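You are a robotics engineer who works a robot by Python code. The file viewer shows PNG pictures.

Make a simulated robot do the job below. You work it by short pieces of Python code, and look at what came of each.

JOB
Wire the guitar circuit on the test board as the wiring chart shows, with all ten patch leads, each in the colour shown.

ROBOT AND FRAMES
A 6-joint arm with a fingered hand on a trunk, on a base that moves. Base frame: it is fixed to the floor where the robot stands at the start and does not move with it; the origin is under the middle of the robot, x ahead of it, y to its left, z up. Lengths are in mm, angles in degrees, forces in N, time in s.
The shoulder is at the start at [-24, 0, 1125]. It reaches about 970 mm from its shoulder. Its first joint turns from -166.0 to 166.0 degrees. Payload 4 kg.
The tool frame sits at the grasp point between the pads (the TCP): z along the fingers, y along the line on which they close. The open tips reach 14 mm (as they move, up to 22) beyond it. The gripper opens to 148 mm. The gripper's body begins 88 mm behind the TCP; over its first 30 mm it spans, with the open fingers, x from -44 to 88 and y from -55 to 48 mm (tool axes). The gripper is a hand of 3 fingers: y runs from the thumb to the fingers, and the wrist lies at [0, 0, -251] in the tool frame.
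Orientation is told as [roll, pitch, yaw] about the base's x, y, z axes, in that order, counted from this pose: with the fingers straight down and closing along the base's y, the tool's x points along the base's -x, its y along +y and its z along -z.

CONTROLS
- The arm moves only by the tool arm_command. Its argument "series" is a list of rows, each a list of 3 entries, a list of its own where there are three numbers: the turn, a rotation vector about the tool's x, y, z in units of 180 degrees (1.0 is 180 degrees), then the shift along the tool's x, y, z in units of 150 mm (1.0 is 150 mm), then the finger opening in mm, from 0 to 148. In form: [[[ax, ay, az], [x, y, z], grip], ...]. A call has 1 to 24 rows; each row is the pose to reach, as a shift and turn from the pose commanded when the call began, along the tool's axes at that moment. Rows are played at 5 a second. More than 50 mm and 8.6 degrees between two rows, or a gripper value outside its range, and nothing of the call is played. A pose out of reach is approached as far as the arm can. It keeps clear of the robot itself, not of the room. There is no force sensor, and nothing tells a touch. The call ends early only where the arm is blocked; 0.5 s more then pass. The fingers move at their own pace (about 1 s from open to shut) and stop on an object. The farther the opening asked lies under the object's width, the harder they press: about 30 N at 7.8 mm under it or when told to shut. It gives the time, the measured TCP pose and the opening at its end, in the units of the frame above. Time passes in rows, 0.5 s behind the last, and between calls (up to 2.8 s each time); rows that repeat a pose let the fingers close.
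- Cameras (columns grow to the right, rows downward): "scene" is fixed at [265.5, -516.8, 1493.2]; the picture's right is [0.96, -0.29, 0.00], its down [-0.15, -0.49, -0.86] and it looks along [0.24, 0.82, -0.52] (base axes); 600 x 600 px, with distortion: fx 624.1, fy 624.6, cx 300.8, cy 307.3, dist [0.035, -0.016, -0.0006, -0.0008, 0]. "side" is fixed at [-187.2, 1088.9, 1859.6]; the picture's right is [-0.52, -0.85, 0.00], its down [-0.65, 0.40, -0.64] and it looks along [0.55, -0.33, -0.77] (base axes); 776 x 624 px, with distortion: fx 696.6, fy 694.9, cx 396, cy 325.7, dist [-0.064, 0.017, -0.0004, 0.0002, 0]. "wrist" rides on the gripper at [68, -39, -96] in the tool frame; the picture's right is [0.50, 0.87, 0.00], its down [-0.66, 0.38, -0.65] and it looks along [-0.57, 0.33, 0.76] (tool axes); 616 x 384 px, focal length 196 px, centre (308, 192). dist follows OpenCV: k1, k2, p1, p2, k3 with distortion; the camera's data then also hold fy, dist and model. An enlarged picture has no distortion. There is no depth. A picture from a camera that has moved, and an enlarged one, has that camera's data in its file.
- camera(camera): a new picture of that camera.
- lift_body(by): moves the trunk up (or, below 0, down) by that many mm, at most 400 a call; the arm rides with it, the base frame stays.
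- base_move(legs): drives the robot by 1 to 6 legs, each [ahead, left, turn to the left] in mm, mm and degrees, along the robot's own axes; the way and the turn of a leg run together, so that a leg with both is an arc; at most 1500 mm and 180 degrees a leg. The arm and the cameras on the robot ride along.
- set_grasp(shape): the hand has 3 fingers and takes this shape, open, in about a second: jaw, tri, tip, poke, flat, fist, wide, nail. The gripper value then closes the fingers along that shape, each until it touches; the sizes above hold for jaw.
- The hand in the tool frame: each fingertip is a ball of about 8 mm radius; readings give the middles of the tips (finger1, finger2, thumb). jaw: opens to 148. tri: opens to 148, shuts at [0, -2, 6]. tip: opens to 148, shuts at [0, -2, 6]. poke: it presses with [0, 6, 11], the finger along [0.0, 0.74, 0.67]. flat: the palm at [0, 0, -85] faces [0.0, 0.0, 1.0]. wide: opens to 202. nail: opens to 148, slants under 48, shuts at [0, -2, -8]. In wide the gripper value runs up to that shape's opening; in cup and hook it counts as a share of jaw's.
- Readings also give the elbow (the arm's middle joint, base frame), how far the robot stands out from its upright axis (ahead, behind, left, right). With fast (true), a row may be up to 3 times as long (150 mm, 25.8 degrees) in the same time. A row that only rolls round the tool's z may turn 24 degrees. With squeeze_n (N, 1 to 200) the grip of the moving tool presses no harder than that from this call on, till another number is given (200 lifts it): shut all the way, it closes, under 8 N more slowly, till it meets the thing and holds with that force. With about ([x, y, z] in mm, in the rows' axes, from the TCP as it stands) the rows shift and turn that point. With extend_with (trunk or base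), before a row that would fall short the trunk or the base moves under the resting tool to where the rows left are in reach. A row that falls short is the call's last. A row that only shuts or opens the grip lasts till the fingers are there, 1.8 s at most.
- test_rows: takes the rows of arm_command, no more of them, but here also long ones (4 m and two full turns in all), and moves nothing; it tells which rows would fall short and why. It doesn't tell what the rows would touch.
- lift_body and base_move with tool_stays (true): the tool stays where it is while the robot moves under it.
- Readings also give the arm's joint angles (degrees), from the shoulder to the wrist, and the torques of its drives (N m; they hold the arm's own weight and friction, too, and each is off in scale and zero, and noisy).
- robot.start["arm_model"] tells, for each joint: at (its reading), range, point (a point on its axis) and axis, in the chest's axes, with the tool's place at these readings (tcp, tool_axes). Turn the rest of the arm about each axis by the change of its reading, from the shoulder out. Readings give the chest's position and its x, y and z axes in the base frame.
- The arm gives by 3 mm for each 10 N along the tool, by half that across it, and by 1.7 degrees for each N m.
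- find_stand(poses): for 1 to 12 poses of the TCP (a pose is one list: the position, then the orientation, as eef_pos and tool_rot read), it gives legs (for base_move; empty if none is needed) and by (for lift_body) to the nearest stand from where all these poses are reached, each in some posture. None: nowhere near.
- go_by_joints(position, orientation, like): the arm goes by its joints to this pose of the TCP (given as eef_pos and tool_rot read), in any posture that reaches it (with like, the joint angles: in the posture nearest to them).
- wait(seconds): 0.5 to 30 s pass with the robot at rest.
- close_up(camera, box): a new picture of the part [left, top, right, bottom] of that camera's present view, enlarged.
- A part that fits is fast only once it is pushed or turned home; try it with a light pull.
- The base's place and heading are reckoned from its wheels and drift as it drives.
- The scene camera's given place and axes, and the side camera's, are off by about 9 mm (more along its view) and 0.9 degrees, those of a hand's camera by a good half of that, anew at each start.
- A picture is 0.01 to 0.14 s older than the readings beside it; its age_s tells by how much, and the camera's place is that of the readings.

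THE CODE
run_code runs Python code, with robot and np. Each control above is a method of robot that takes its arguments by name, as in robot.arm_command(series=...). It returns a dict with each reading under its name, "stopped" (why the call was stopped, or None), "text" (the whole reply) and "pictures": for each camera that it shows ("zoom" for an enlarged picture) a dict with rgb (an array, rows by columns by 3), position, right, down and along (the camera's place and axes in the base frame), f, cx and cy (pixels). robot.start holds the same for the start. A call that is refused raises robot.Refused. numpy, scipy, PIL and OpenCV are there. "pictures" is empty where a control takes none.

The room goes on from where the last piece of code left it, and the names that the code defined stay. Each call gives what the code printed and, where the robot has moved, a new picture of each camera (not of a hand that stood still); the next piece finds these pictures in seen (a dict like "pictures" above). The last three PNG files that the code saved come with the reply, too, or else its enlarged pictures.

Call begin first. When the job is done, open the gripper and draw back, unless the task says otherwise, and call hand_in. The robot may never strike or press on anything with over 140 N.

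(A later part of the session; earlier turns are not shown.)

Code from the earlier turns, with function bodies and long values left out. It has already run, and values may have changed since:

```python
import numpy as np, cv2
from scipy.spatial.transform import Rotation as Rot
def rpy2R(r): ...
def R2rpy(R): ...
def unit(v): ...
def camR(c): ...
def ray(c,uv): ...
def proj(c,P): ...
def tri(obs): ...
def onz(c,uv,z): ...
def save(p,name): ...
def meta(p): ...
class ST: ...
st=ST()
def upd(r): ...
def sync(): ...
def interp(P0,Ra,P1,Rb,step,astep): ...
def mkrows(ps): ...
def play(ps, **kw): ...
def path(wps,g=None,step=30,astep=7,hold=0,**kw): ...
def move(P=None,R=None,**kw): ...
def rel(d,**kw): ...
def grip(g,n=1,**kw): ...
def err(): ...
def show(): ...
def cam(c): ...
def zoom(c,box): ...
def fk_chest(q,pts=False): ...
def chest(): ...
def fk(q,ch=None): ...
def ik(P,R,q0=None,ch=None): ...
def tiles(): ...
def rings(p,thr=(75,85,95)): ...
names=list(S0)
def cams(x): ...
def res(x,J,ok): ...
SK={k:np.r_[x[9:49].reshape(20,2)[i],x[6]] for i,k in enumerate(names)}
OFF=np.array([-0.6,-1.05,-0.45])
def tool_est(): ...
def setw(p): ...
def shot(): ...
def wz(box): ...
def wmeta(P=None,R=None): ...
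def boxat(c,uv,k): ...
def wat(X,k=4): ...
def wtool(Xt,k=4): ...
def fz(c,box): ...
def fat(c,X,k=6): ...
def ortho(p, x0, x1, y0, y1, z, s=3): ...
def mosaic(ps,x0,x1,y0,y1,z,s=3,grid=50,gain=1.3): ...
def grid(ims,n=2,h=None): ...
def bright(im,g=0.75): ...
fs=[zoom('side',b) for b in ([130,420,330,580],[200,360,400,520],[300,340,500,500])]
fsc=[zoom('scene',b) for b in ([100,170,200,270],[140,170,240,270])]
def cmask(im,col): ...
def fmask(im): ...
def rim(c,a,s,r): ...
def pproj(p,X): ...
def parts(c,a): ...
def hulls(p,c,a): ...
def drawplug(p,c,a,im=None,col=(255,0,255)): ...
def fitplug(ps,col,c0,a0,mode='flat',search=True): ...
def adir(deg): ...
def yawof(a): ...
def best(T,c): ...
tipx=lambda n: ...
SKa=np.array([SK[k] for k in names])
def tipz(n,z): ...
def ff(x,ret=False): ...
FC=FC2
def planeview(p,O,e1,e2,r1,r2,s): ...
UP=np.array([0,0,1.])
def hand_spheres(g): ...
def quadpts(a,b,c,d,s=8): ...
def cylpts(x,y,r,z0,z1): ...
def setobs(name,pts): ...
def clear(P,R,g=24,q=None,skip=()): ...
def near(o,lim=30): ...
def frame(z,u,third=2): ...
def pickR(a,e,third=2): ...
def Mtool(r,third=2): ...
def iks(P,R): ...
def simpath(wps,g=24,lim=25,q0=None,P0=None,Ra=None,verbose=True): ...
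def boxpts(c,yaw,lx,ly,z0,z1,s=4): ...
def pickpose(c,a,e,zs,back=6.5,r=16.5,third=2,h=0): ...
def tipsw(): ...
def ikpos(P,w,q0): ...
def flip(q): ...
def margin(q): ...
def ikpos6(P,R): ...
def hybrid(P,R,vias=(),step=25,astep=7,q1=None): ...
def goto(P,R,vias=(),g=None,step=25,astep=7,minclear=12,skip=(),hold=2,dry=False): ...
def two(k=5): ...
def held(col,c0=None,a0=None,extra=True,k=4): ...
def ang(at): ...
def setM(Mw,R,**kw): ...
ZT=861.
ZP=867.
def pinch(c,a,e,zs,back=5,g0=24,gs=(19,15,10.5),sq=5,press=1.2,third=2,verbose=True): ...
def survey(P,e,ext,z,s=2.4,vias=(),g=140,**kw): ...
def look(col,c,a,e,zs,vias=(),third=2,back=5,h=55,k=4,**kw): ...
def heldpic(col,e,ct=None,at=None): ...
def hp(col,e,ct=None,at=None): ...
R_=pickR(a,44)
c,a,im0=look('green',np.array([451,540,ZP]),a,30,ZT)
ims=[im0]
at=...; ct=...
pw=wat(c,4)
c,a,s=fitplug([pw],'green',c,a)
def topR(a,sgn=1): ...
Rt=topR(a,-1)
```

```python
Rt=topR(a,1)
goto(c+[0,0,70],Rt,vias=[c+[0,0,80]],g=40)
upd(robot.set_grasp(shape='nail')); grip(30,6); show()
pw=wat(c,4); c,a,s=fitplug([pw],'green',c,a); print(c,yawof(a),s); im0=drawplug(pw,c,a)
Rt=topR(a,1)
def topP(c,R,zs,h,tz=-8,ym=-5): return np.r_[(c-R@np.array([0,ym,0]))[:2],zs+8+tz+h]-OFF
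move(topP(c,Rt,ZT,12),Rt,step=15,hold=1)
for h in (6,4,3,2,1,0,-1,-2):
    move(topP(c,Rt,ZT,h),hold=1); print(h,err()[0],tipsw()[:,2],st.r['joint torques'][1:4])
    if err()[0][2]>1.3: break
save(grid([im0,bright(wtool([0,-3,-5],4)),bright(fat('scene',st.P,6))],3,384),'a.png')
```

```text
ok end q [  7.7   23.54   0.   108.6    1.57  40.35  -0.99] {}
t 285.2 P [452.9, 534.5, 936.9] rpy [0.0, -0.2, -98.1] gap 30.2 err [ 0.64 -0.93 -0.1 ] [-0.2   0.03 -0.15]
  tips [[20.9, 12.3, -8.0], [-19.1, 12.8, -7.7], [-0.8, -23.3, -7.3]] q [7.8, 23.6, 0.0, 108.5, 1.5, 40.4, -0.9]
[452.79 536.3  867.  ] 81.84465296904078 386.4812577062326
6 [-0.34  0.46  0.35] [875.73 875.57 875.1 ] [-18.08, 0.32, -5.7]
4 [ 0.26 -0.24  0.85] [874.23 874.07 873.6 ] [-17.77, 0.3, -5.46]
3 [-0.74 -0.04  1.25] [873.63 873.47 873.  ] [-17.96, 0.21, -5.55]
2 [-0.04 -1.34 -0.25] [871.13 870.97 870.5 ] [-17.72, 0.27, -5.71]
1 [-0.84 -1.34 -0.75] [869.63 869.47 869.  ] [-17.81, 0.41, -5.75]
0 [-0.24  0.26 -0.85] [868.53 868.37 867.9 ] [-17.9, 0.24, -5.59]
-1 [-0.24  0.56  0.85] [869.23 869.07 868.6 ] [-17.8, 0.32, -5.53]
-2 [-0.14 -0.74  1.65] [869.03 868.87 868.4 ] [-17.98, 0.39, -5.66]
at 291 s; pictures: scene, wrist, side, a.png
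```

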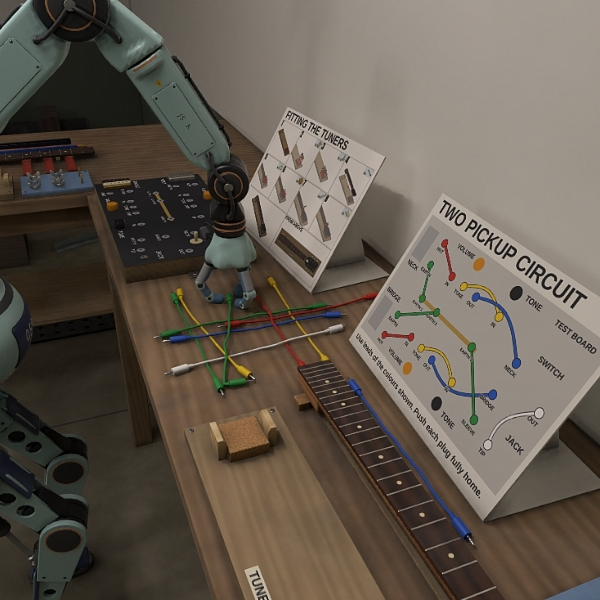

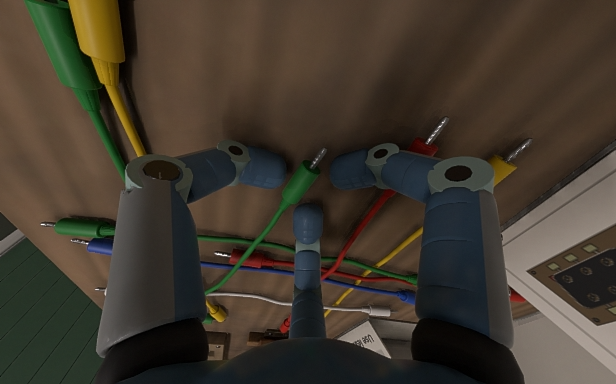

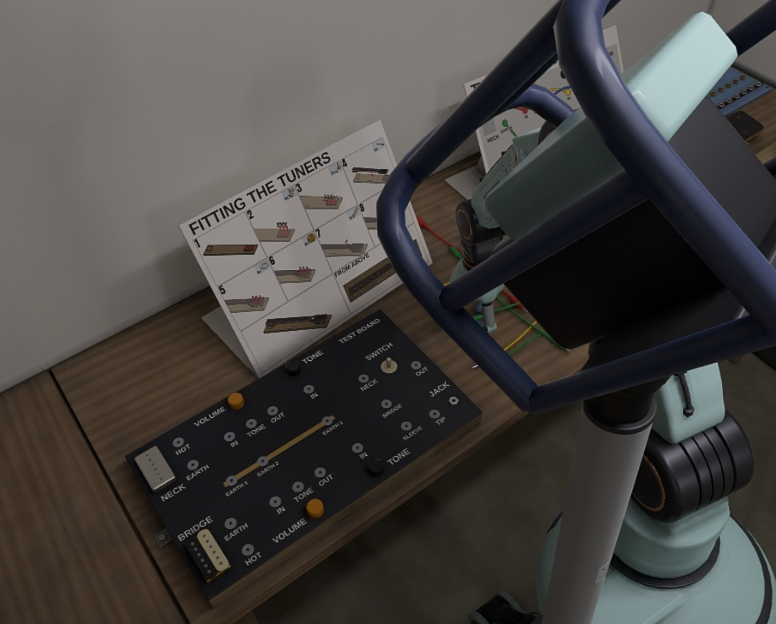

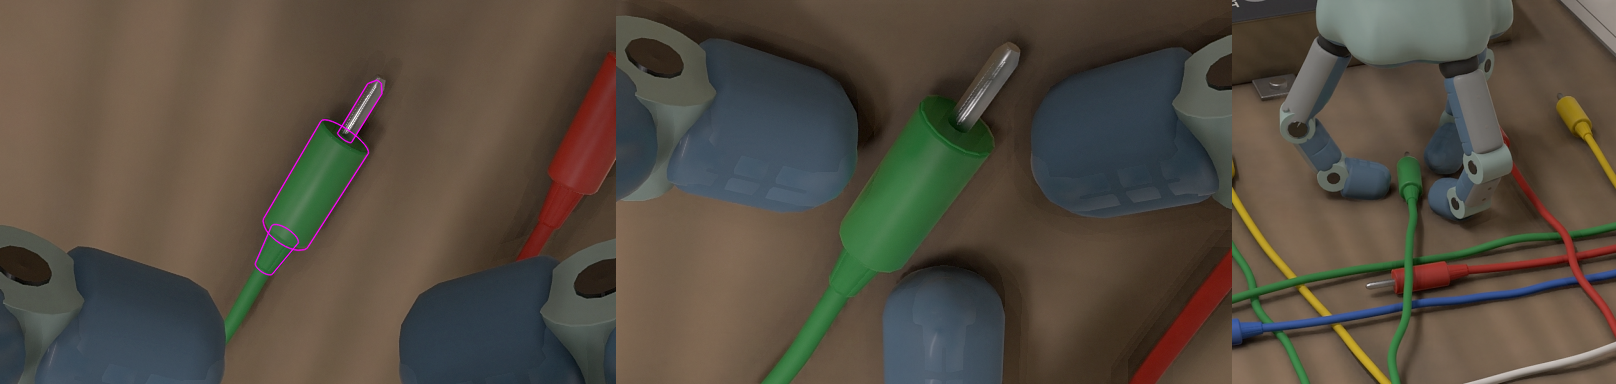

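```python
move(topP(c,Rt,ZT,-1)); grip(0,6,squeeze_n=5); show(); print(tipsw()[:,2])
ims=[]
def hq(col,ct,at,k=4,extra=False):
    P,R=tool_est(); pw=wtool(ct,k); pp=[pw]+([fat('scene',P+R@ct,6)] if extra else [])
    c_,a_,s=fitplug(pp,col,P+R@ct,R@at,'free'); ct=R.T@(c_-P); at=R.T@a_
    print('t',st.r['t'],'z %.0f'%st.P[2],'gap',st.r['finger_gap'],st.r['fingertips'],'in hand',ct,at,round(s))
    return ct,at,drawplug(pw,c_,a_)
ct=np.array([0,-4,-6.]); at=np.array([1.,0,0])
ct,at,im=hq('green',ct,at); ims.append(im)
for d in ([0,0,16],[-2,-8,40],[-3,-15,40]):
    rel(d,step=8,hold=2); ct,at,im=hq('green',ct,at); ims.append(im)
ims.append(bright(fat('scene',st.P,6))[108:492])
save(grid(ims,3),'a.png')
```

```text
t 293.5 P [458.1, 535.8, 861.5] rpy [0.0, -0.2, -98.1] gap 15.3 err [-0.24 -0.84  1.05] [-0.2   0.03  0.06]
  tips [[11.9, 7.1, -9.4], [-11.5, 8.3, -8.7], [0.0, -15.4, -8.4]] q [7.4, 32.9, 0.0, 108.1, 1.7, 31.5, -0.9]
[870.86 870.24 869.9 ]
t 293.5 z 862 gap 15.3 [[11.9, 7.1, -9.4], [-11.5, 8.3, -8.7], [0.0, -15.4, -8.4]] in hand [ 0.61 -3.43 -5.47] [0.95 0.04 0.31] 299
t 294.5 z 876 gap 15.4 [[11.9, 7.1, -9.4], [-13.3, 7.0, -8.1], [-0.1, -15.2, -8.9]] in hand [-0.16 -2.92 -4.03] [0.93 0.06 0.37] 295
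t 296.2 z 918 gap 15.4 [[11.9, 7.1, -9.4], [-13.3, 7.0, -8.1], [-0.1, -15.2, -8.9]] in hand [-0.2  -2.84 -3.76] [0.92 0.07 0.38] 302
t 297.9 z 955 gap 16.1 [[12.4, 4.9, -9.2], [-11.8, 7.1, -9.4], [-0.1, -15.2, -8.9]] in hand [-0.26 -3.14 -3.67] [0.93 0.04 0.37] 300
at 298 s; pictures: scene, wrist, side, a.png
```

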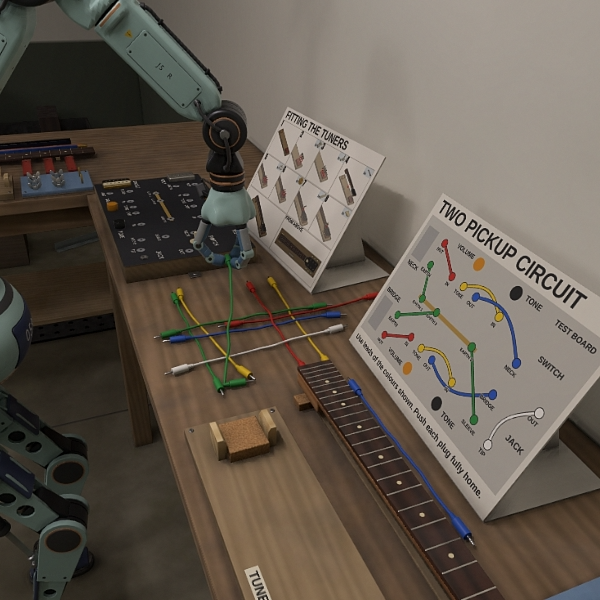

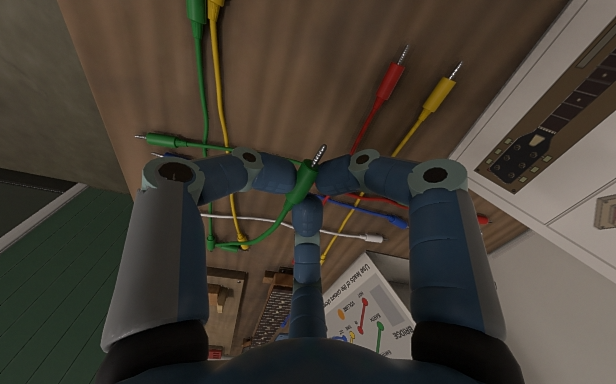

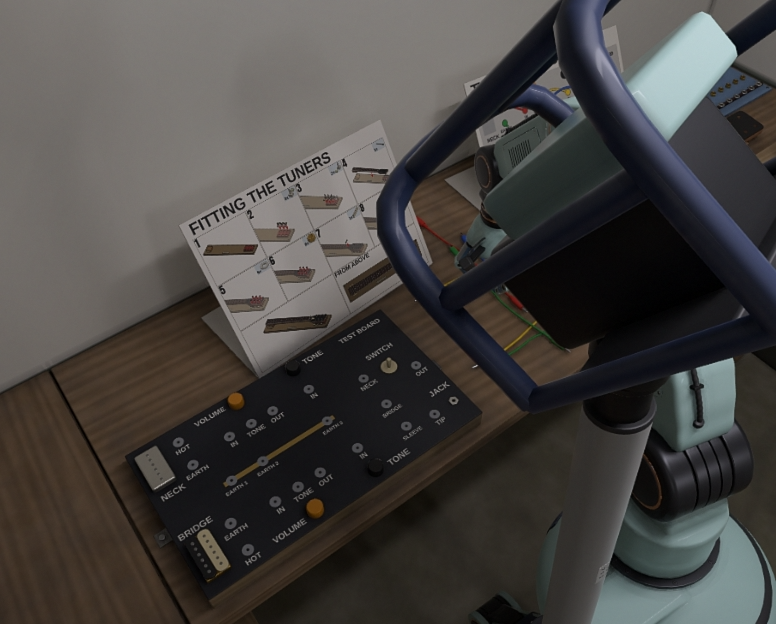

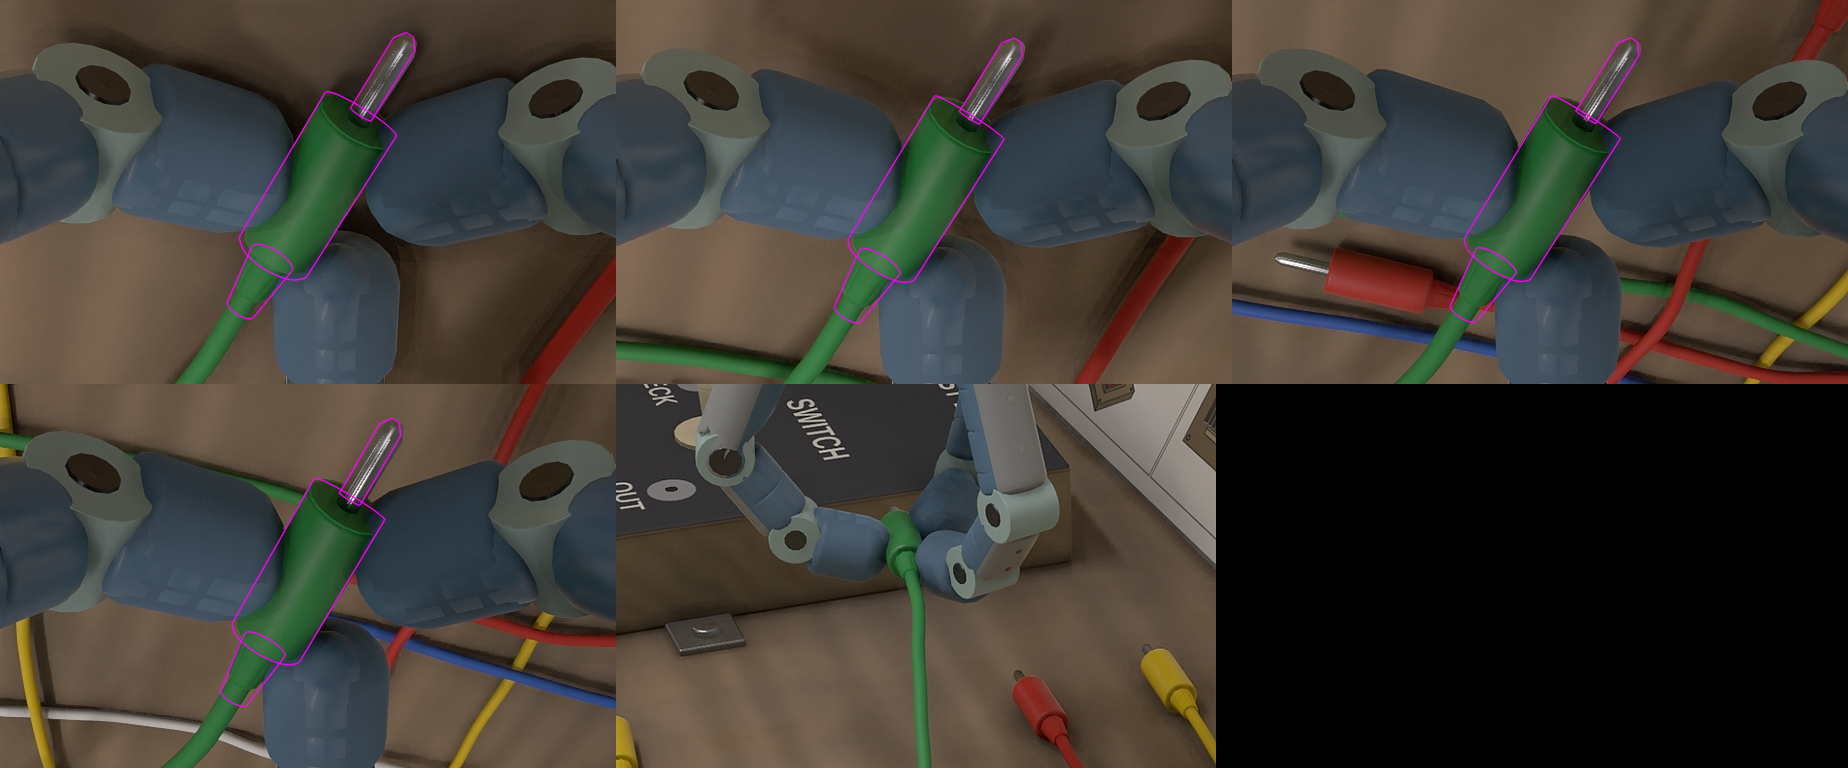

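```python
P,R=tool_est(); pw=wtool([0,-3,-8],4); ps=fat('scene',P+R@np.array([0,-3,-8]),6)
for c0,a0 in [([3,-5,-11],[1,0,0]),([0,-3,-8],[1,0,-.2])]:
  for pp in ([pw],[pw,ps]):
    c_,a_,s=fitplug(pp,'green',P+R@np.array(c0),R@np.array(a0),'free'); print(R.T@(c_-P),R.T@a_,s)
save(grid([drawplug(pw,c_,a_),drawplug(ps,c_,a_)],2,600),'a.png')
```

```text
[-0.48 -2.98 -3.23] [0.93 0.04 0.37] 260.93567307264317
[ 1.71 -4.5  -8.  ] [ 0.99 -0.09 -0.05] 223.4727634517635
[ 2.47 -5.14 -9.45] [ 1.   -0.07  0.02] 275.8589612866218
[ 1.52 -4.53 -8.16] [ 0.99 -0.09 -0.04] 233.9747093827295
at 298 s; pictures: a.png
```

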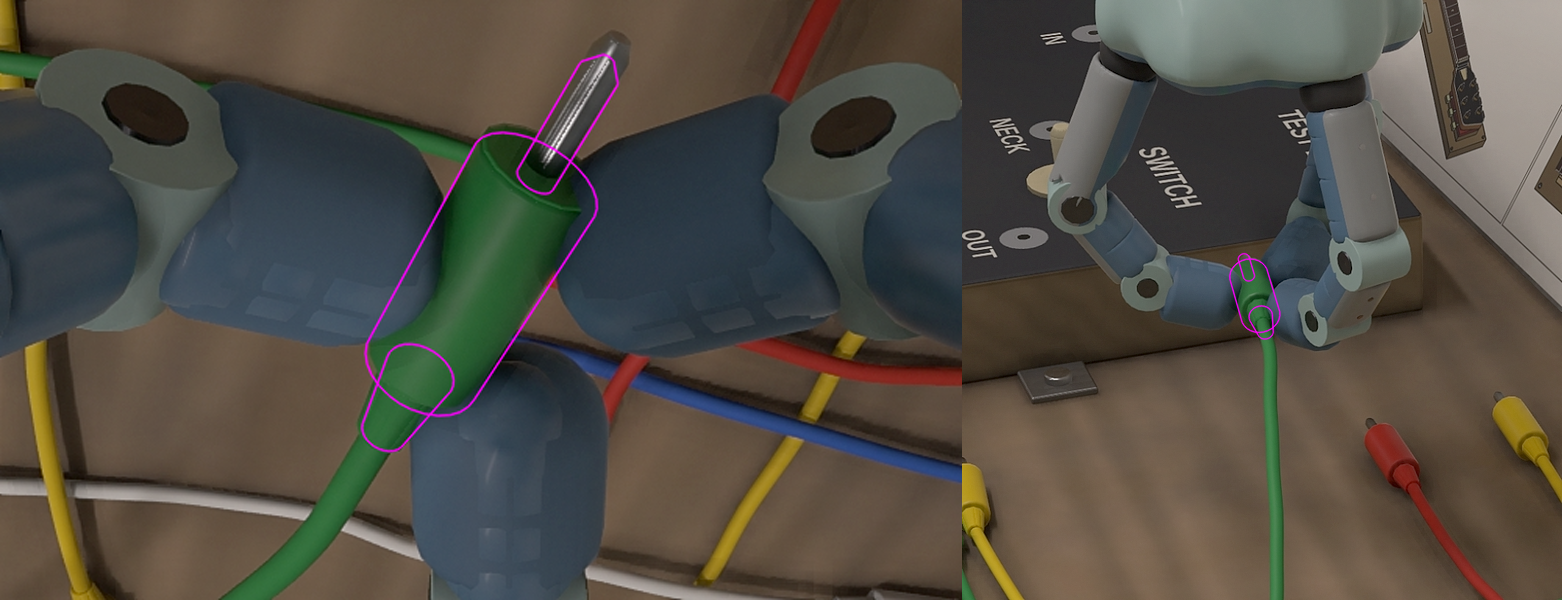

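```python
ims=[]; ct=np.array([2,-4.8,-9.]); at=np.array([1.,-.06,0.03])
for P_ in ([445,450,1040],[435,380,1120],[430,350,1190],[430,380,1250]):
    move(P_,step=12,hold=1); ct,at,im=hq('green',ct,at); ims.append(im)
    if st.r['finger_gap']<8: break
upd(robot.wait(seconds=1))
save(grid(ims,2),'a.png'); save(bright(fz('scene',[120,80,420,380])),'b.png')
```

```text
t 300.2 z 1041 gap 16.1 [[12.9, 6.0, -9.7], [-11.8, 7.1, -9.4], [-0.1, -15.2, -8.9]] in hand [-0.45 -3.07 -3.08] [0.83 0.09 0.55] 271
t 302.5 z 1121 gap 16.1 [[12.9, 6.0, -9.7], [-11.8, 7.1, -9.4], [-0.1, -15.2, -8.9]] in hand [ 0.15 -3.17 -3.2 ] [0.89 0.07 0.45] 299
t 305.0 z 1188 gap 16.0 [[12.5, 7.0, -9.6], [-11.8, 7.1, -9.4], [-0.1, -15.2, -8.9]] in hand [-0.1  -2.91 -3.1 ] [0.92 0.06 0.4 ] 291
t 307.3 z 1250 gap 16.0 [[12.4, 6.7, -8.9], [-11.8, 7.1, -9.4], [-0.1, -15.2, -8.9]] in hand [ 0.01 -2.83 -2.96] [0.9  0.06 0.42] 292
at 310 s; pictures: scene, wrist, side, a.png, b.png
```

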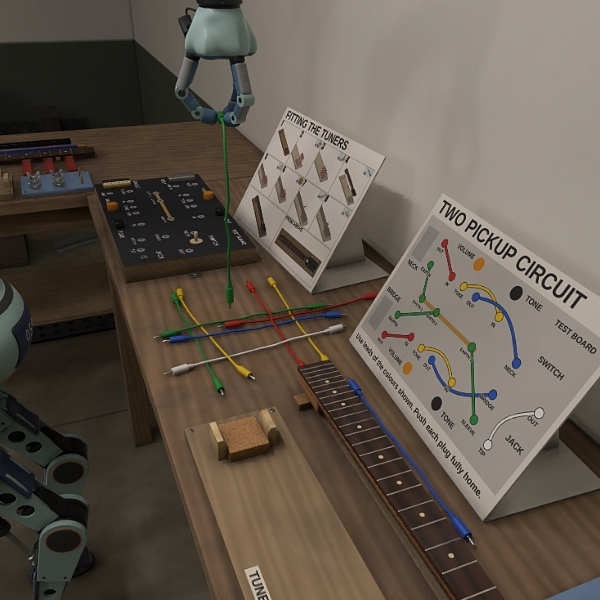

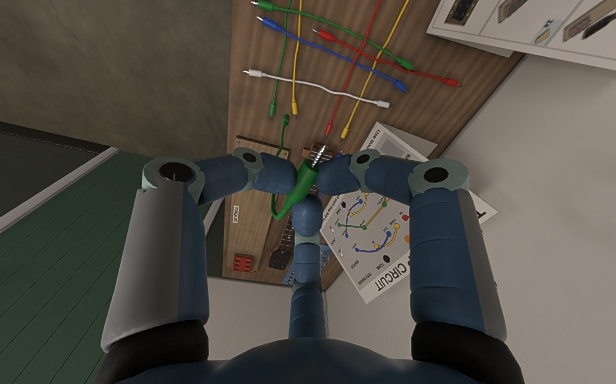

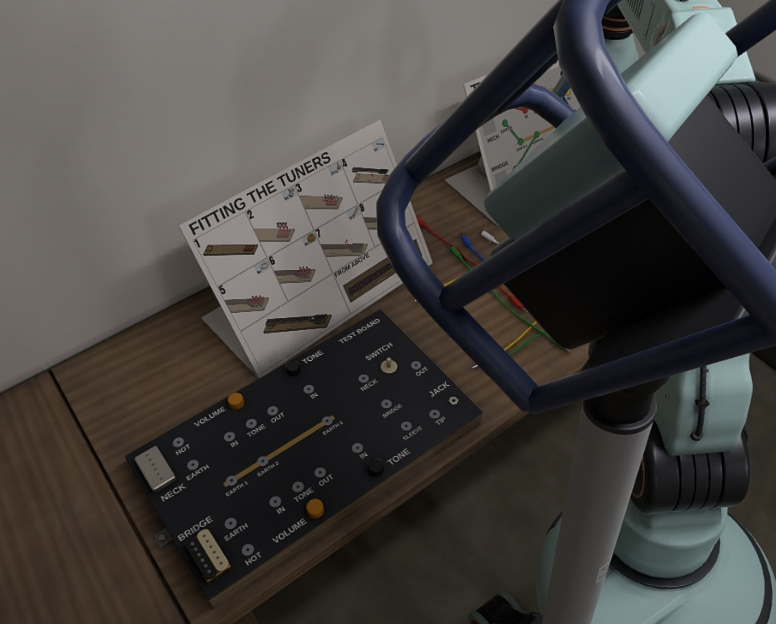

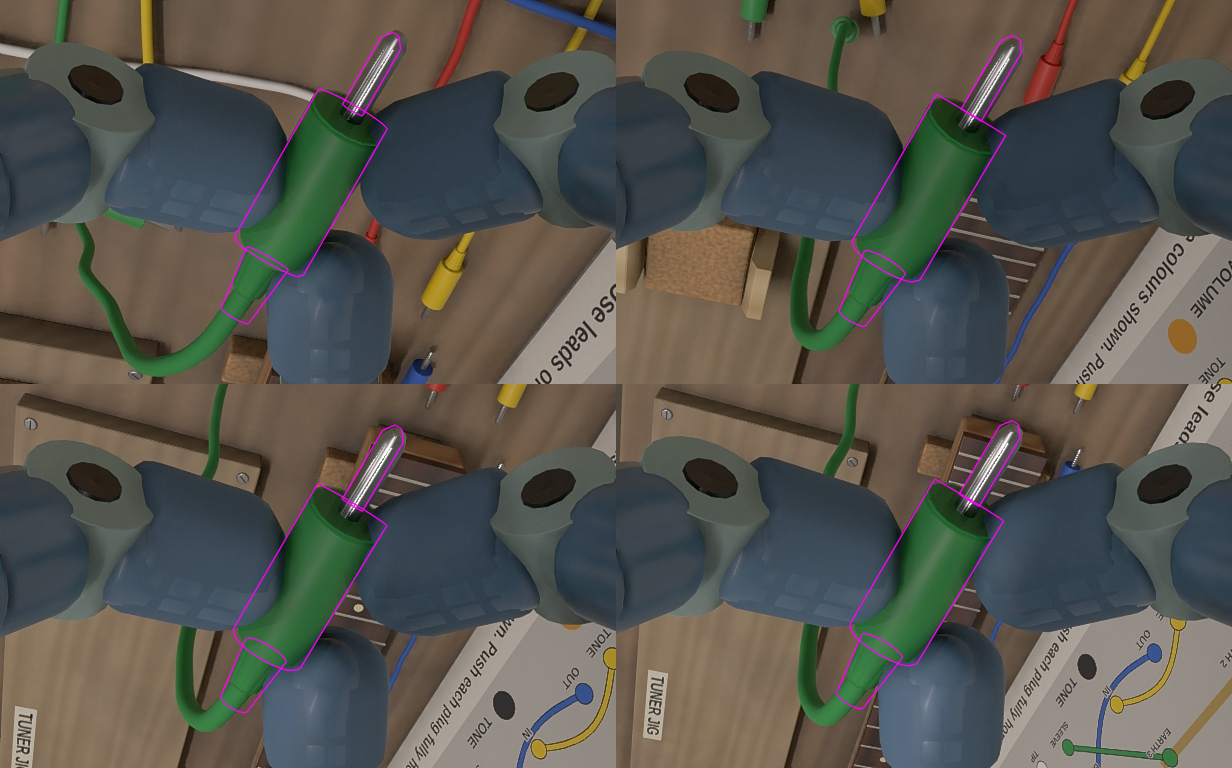

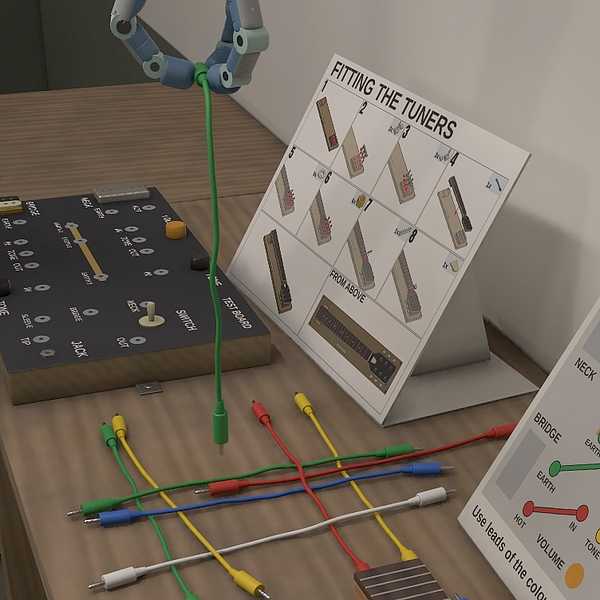

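```python
def smooth(P1,R1=None,vmax=14,g=None,hold=0,**kw):
    P0,Ra=st.Pc.copy(),st.Rc.copy(); P1=np.array(P1,float); Rb=Ra if R1 is None else R1; rv=Rot.from_matrix(Ra.T@Rb).as_rotvec()
    n=int(max(3,np.ceil(np.linalg.norm(P1-P0)/vmax*1.57),np.ceil(np.degrees(np.linalg.norm(rv))/6*1.57))); g=st.g if g is None else g
    ts=(1-np.cos(np.pi*np.arange(1,n+1)/n))/2
    return play([(P0+(P1-P0)*t,Ra@Rot.from_rotvec(rv*t).as_matrix(),g) for t in ts]+[(P1,Rb,g)]*hold,**kw)
wps=[([385,720,1250],None),([375,1040,1250],None)]
ok,q,w,qs=simpath(wps,16)
if ok:
    smooth(wps[0][0],vmax=23); smooth(wps[1][0],vmax=23); show()
    X=np.array([368,995,975.]); ims=[]
    for i in range(4):
        upd(robot.wait(seconds=0.7)); ims+=[bright(fat('side',X,5)),bright(fat('scene',X,6))]
    save(grid(ims,4,400),'a.png')
```

```text
ok end q [-52.19  33.5    0.    40.25  -6.11 101.51  58.76] {}
t 322.1 P [375.2, 1038.2, 1249.2] rpy [0.2, 0.3, -98.0] gap 15.9 err [ 0.2 -1.8 -0.8] [ 0.27 -0.24  0.15]
  tips [[12.4, 6.7, -8.9], [-11.8, 7.1, -9.4], [-0.1, -15.2, -8.9]] q [-52.1, 32.6, 0.0, 42.0, -6.1, 100.5, 58.7]
at 325 s; pictures: scene, wrist, side, a.png
```

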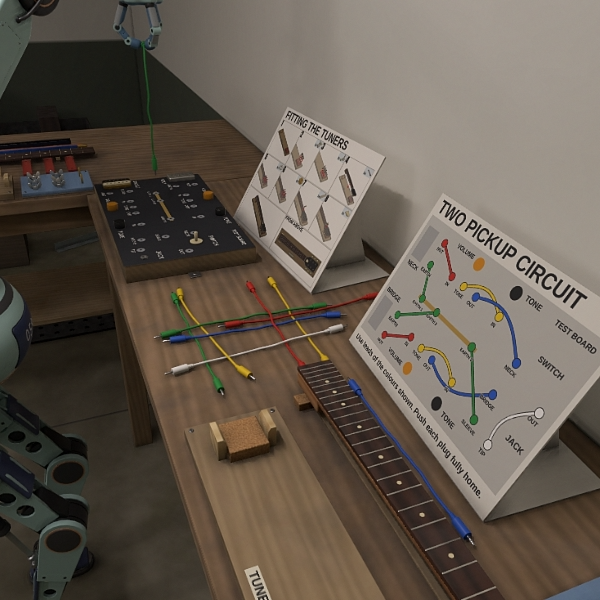

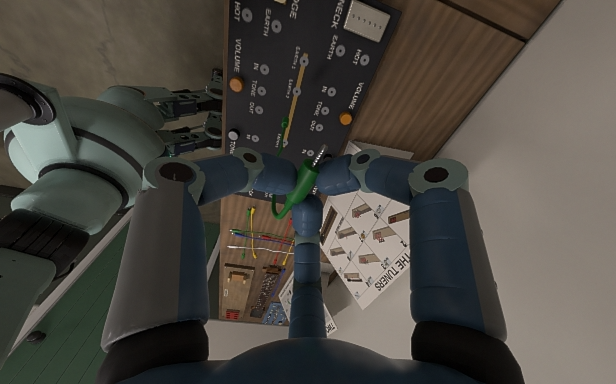

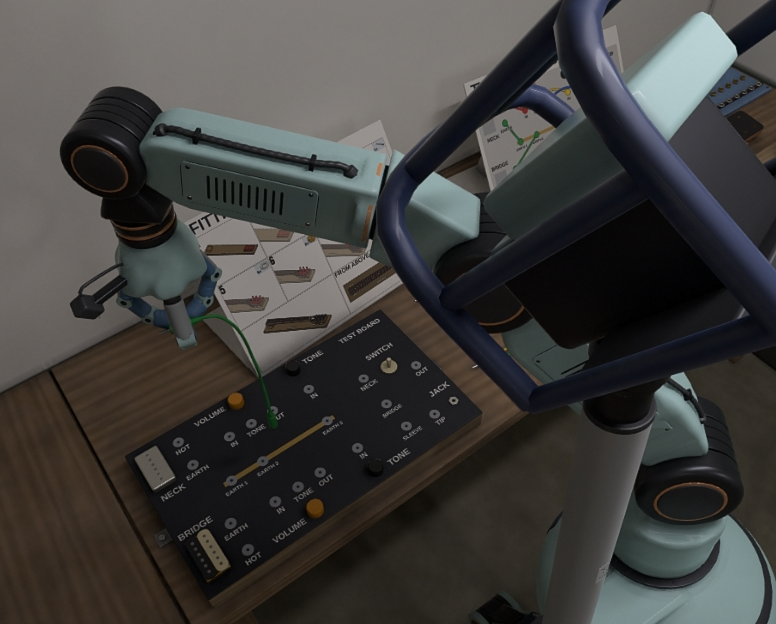

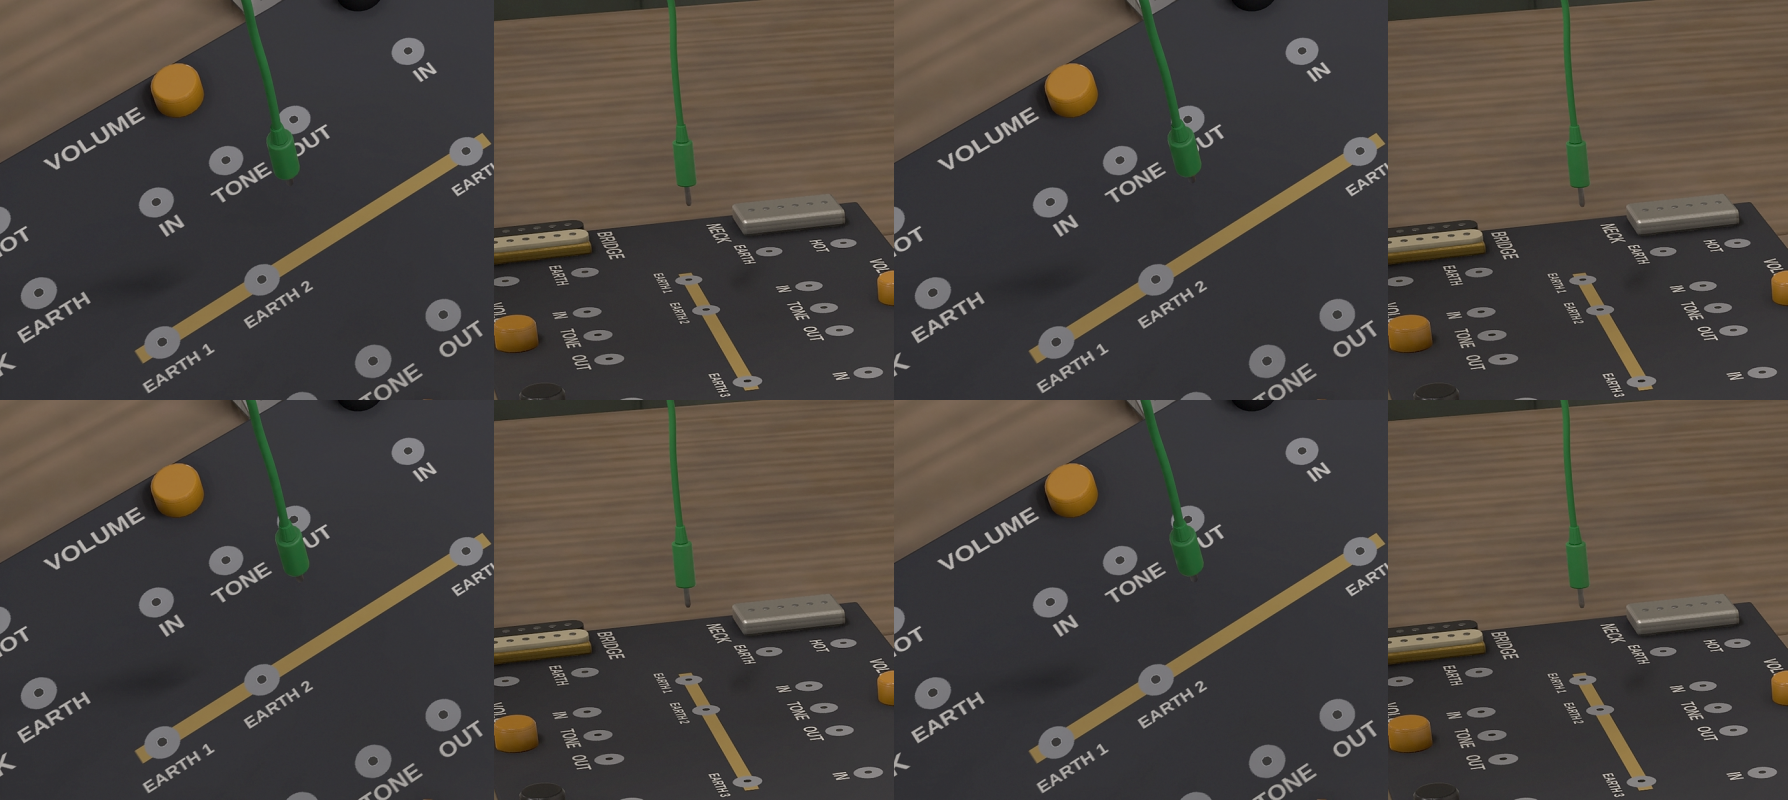

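```python
def centroid(p,col):
    m=(cmask(p['rgb'],col)>0).astype(np.uint8); d=cv2.distanceTransform(m,cv2.DIST_L2,5); ys,xs=np.nonzero(d>0.8*d.max()); return np.array([xs.mean(),ys.mean()])
def dangle(col,c0,auto=False,a0=(0,0,-1.)):
    pp=[fat('side',c0,6),fat('scene',c0,6)]
    if auto: c0=tri([(p,centroid(p,col)) for p in pp])[0]
    c,a,s=fitplug(pp,col,c0,np.array(a0,float),'free'); return c,a,c+a*26,pp,s
c,a,tip,pp,s=dangle('green',np.array([368,985,980.]),True); print(c,a,tip,s)
tg=SK['E2']
d=tg+[0,0,10]-tip; smooth(st.Pc+d,vmax=5,hold=3); c=c+d
for i in range(6):
    upd(robot.wait(seconds=0.9)); c,a,tip,pp,s=dangle('green',c); print(st.r['t'],tip-tg,a,round(s))
save(grid([drawplug(p,c,a)[150:450,(p['rgb'].shape[1]-300)//2:(p['rgb'].shape[1]+300)//2] for p in pp],2,600),'a.png')
```

```text
[ 361.71  970.83 1006.07] [-0.01  0.   -1.  ] [361.48 970.87 980.07] 342.6393970104588
331.8 [ 1.08  0.81 10.35] [-0.  0. -1.] 357
332.7 [ 1.11  0.88 10.34] [-0.  0. -1.] 358
333.6 [ 1.16  0.88 10.25] [-0.  0. -1.] 358
334.5 [ 1.1   0.82 10.32] [-0.  0. -1.] 358
335.4 [ 1.11  0.85 10.33] [-0.  0. -1.] 357
336.3 [ 1.1   0.78 10.32] [-0. -0. -1.] 358
at 336 s; pictures: scene, wrist, side, a.png
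```

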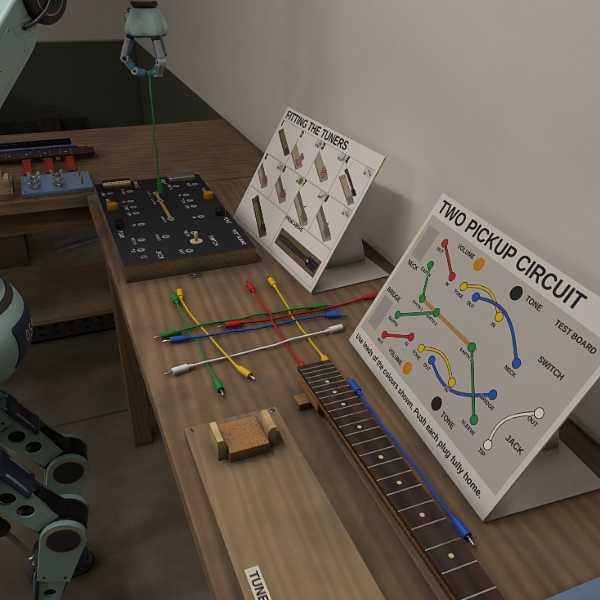

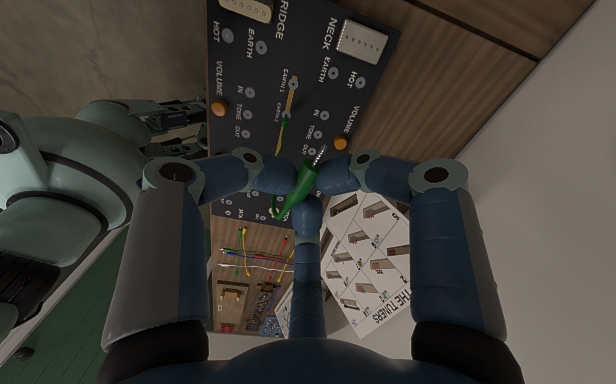

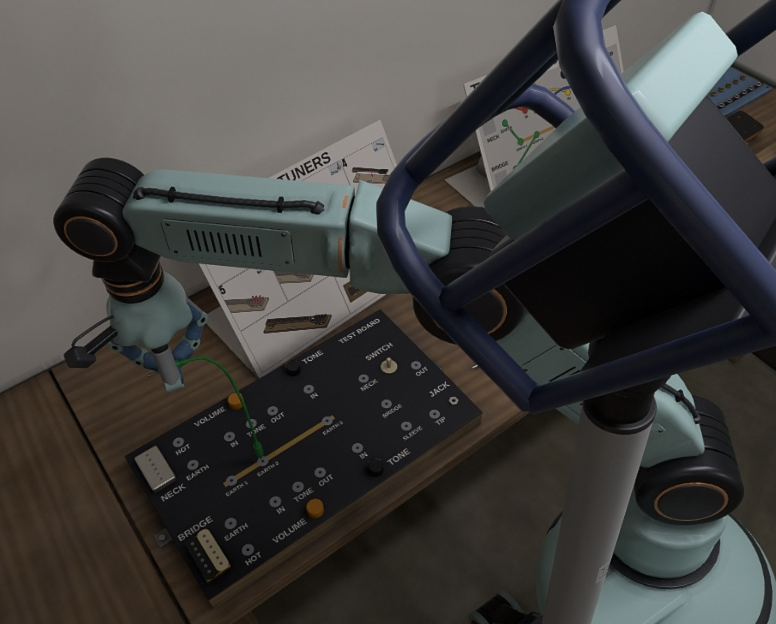

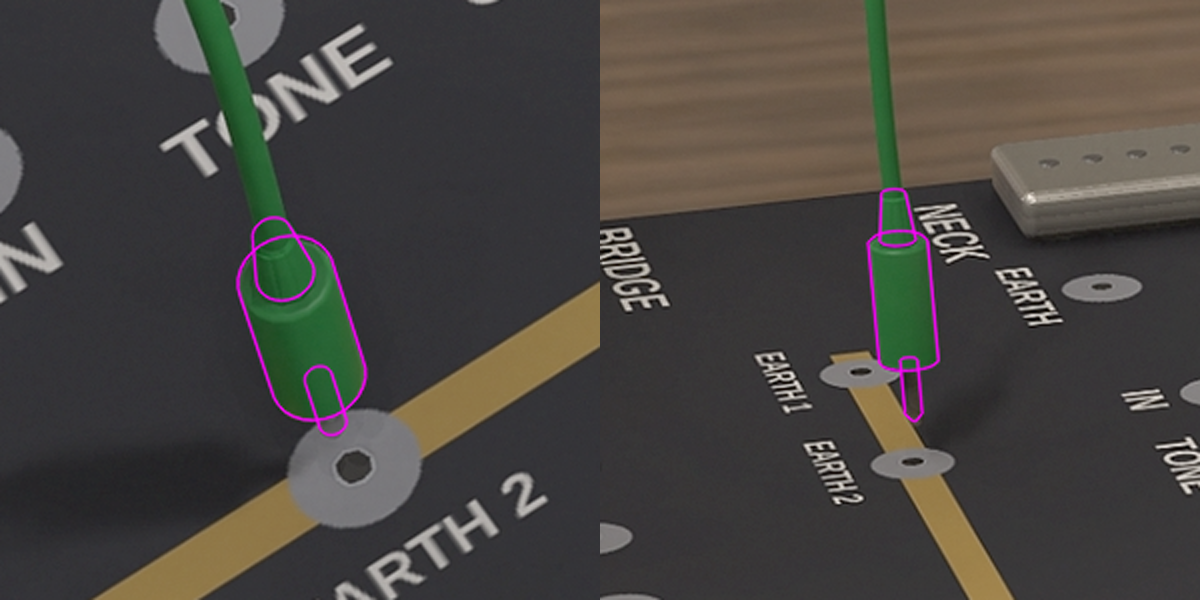

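```python
def refc(p,cn): return dict(p,**{k:FC[cn][k] for k in('position','right','down','along')})
SF={}
for k in names:
    ob=[]
    for cn,pics in (('side',fs),('scene',fsc)):
        o=[]
        for p in pics:
            p=refc(p,cn); p.pop('_R',None); uv0=pproj(p,SK[k]+[0,0,1.2])
            o+=[(p,uv) for uv,d in rings(p) if np.linalg.norm(uv-uv0)<6]
        ob+=o[:1]
    if len(ob)==2: SF[k]=tri(ob)[0]; print(k,SF[k]-SK[k],tri(ob)[1][0].round(2))
    else: SF[k]=SKa.mean(0)+(SK[k]-SKa.mean(0))*1.00165+[0,0,1.16]; print(k,'model')
tg=SF['E2']; ims=[]
def crop(p,X,w=130,h=150,dz=20):
    im=p if not isinstance(p,dict) else bright(p); return im
def cr(p,im,X,w=110,h=130):
    uv=pproj(p,np.array(X,float)).astype(int); im=np.pad(im,((h,h),(w,w),(0,0))); return im[uv[1]:uv[1]+2*h,uv[0]:uv[0]+2*w]
for hz in (4,2):
    d=tg+[0,0,hz]-tip; smooth(st.Pc+d,vmax=2,hold=6); c,a,tip,pp,s=dangle('green',c+d); print(tip-tg,a,round(s))
ims+=[cr(p,bright(p),tg+[0,0,18]) for p in pp]
for i in range(4):
    d=np.array([0,0,-4.]); smooth(st.Pc+d,vmax=1.2,hold=2); c,a,tip,pp,s=dangle('green',c+d/2,a0=a); print(tip-tg,a,round(s))
    ims+=[cr(p,bright(p),tg+[0,0,18]) for p in pp]
    if a[2]>-0.97: break
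save(grid(ims,6,390),'a.png')
```

```text
nHOT [0.09 0.27 1.22] 0.03
nEARTH [-0.02  0.21  1.23] 0.04
nIN [0.1  0.22 1.17] 0.01
nTONE [0.15 0.23 1.13] 0.03
nOUT [0.24 0.11 1.17] 0.01
ntIN [0.34 0.04 1.11] 0.03
sNECK model
sOUT [ 0.39 -0.48  1.02] 0.06
sBRIDGE [ 0.14 -0.23  1.05] 0.04
TIP [ 0.02 -0.38  1.02] 0.01
SLEEVE [-0.03 -0.25  1.08] 0.0
E3 [ 0.13 -0.01  1.14] 0.02
E2 [-0.04  0.12  1.18] 0.01
E1 [-0.13  0.18  1.2 ] 0.03
btIN [-0.07 -0.09  1.11] 0.0
bOUT [-0.16  0.02  1.14] 0.0
bTONE [-0.2   0.06  1.15] 0.02
bIN [-0.23  0.06  1.17] 0.03
bEARTH [-0.3   0.08  1.22] 0.06
bHOT [-0.36 -0.05  1.18] 0.08
[1.28 0.68 8.92] [-0.  0. -1.] 359
[1.91 2.1  1.29] [ 0.07  0.18 -0.98] 344
[1.8  2.03 1.39] [ 0.17  0.31 -0.93] 331
at 343 s; pictures: scene, wrist, side, a.png
```

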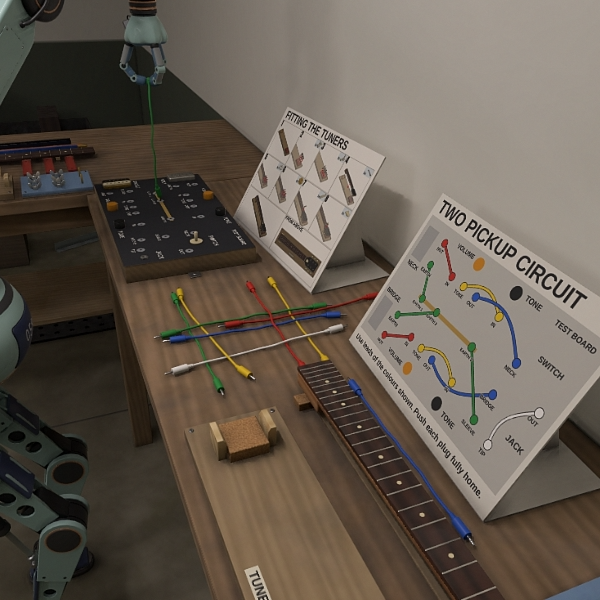

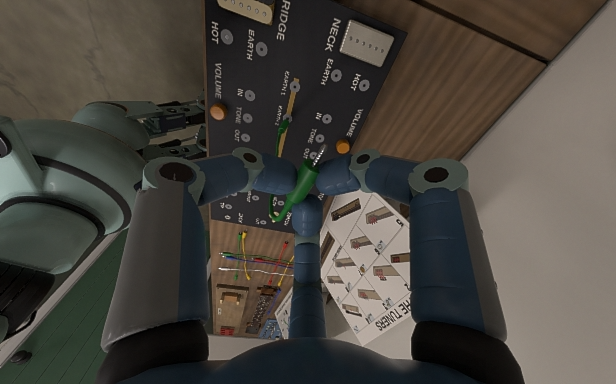

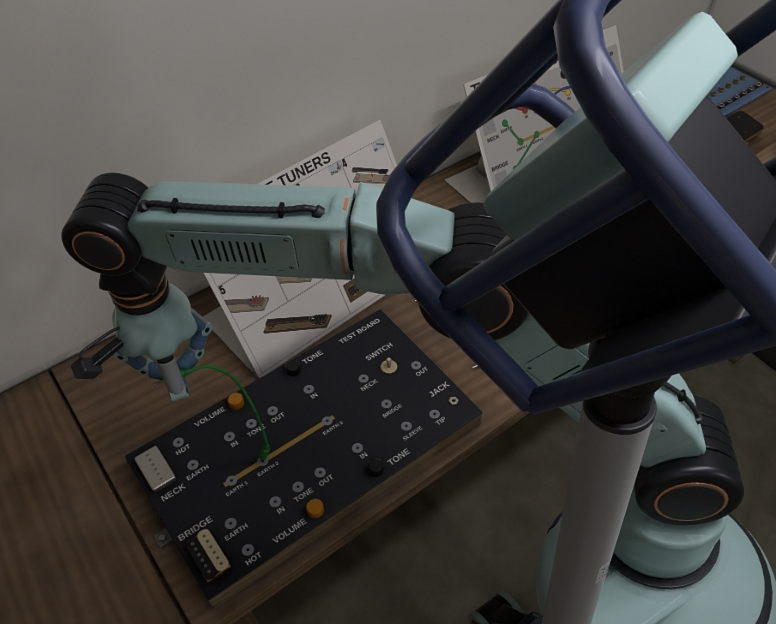

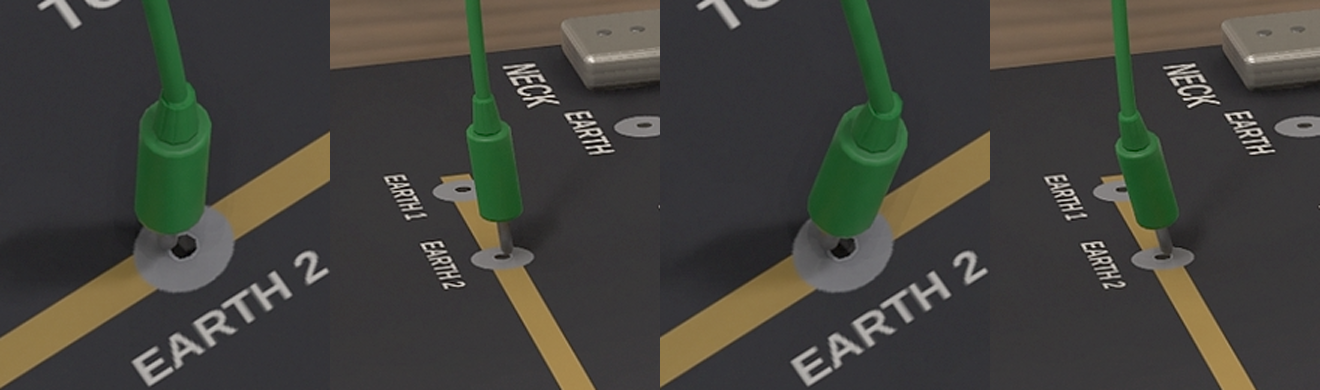

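```python
show(); print(st.r['chest position'],st.r['trunk travel left (down, up)'])
smooth(st.Pc+[0,0,20],vmax=4,hold=8); c,a,tip,pp,s=dangle('green',tg+[0,0,40],True); print(tip-tg,a,err()[0],st.r['t'])
for d in ([0,0,0],[-1,0,0],[0,0,0],[0,-1,0],[0,0,0],[0,0,-4],[0,0,0]):
    smooth(st.Pc+d,vmax=2,hold=4); c,a,tip,pp,s=dangle('green',c+d); print(d,tip-tg,a,err()[0],st.r['t'],pp[0]['age_s'],st.r['chest position'])
save(grid([cr(p,drawplug(p,c,a),tg+[0,0,18]) for p in pp],2,390),'a.png')
```

```text
t 342.8 P [379.4, 1067.7, 1165.2] rpy [0.2, 0.3, -98.0] gap 15.9 err [-0.44 -0.5   0.22] [ 0.27 -0.24  0.15]
  tips [[12.4, 6.7, -8.9], [-11.8, 7.1, -9.4], [-0.1, -15.2, -8.9]] q [-52.6, 35.0, 0.0, 52.1, -6.0, 88.1, 60.6]
[-51.8, 598.9, 1129.4] [-275.0, 42.0]
[-3.16 -0.82 12.83] [-0.01 -0.   -1.  ] [ 0.56 -1.   -1.28] 346.1
[0, 0, 0] [-1.06  0.03 12.46] [-0.01  0.   -1.  ] [ 0.56 -1.   -1.28] 347.7 0.043 [-51.8, 598.9, 1129.4]
[-1, 0, 0] [-1.    0.04 12.54] [-0.    0.01 -1.  ] [-0.14 -0.4  -0.18] 349.2 0.04 [-51.7, 598.9, 1129.4]
[0, 0, 0] [-1.07  0.01 12.52] [-0.01  0.   -1.  ] [-0.14 -0.4  -0.18] 350.7 0.038 [-51.8, 598.9, 1129.4]
[0, -1, 0] [-1.05  0.04 12.53] [-0.01  0.   -1.  ] [ 0.16 -0.1  -0.58] 352.2 0.036 [-51.8, 598.9, 1129.4]
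[0, 0, 0] [-1.05  0.05 12.53] [-0.01  0.   -1.  ] [ 0.16 -0.1  -0.58] 353.7 0.033 [-51.8, 598.9, 1129.4]
[0, 0, -4] [-0.97  0.04 12.47] [-0.    0.01 -1.  ] [-0.14 -1.7   0.72] 355.4 0.03 [-51.8, 598.9, 1129.4]
[0, 0, 0] [-0.96  0.07 12.41] [-0.  0. -1.] [-0.14 -1.7   0.72] 356.9 0.028 [-51.8, 598.9, 1129.4]
at 357 s; pictures: scene, wrist, side, a.png
```

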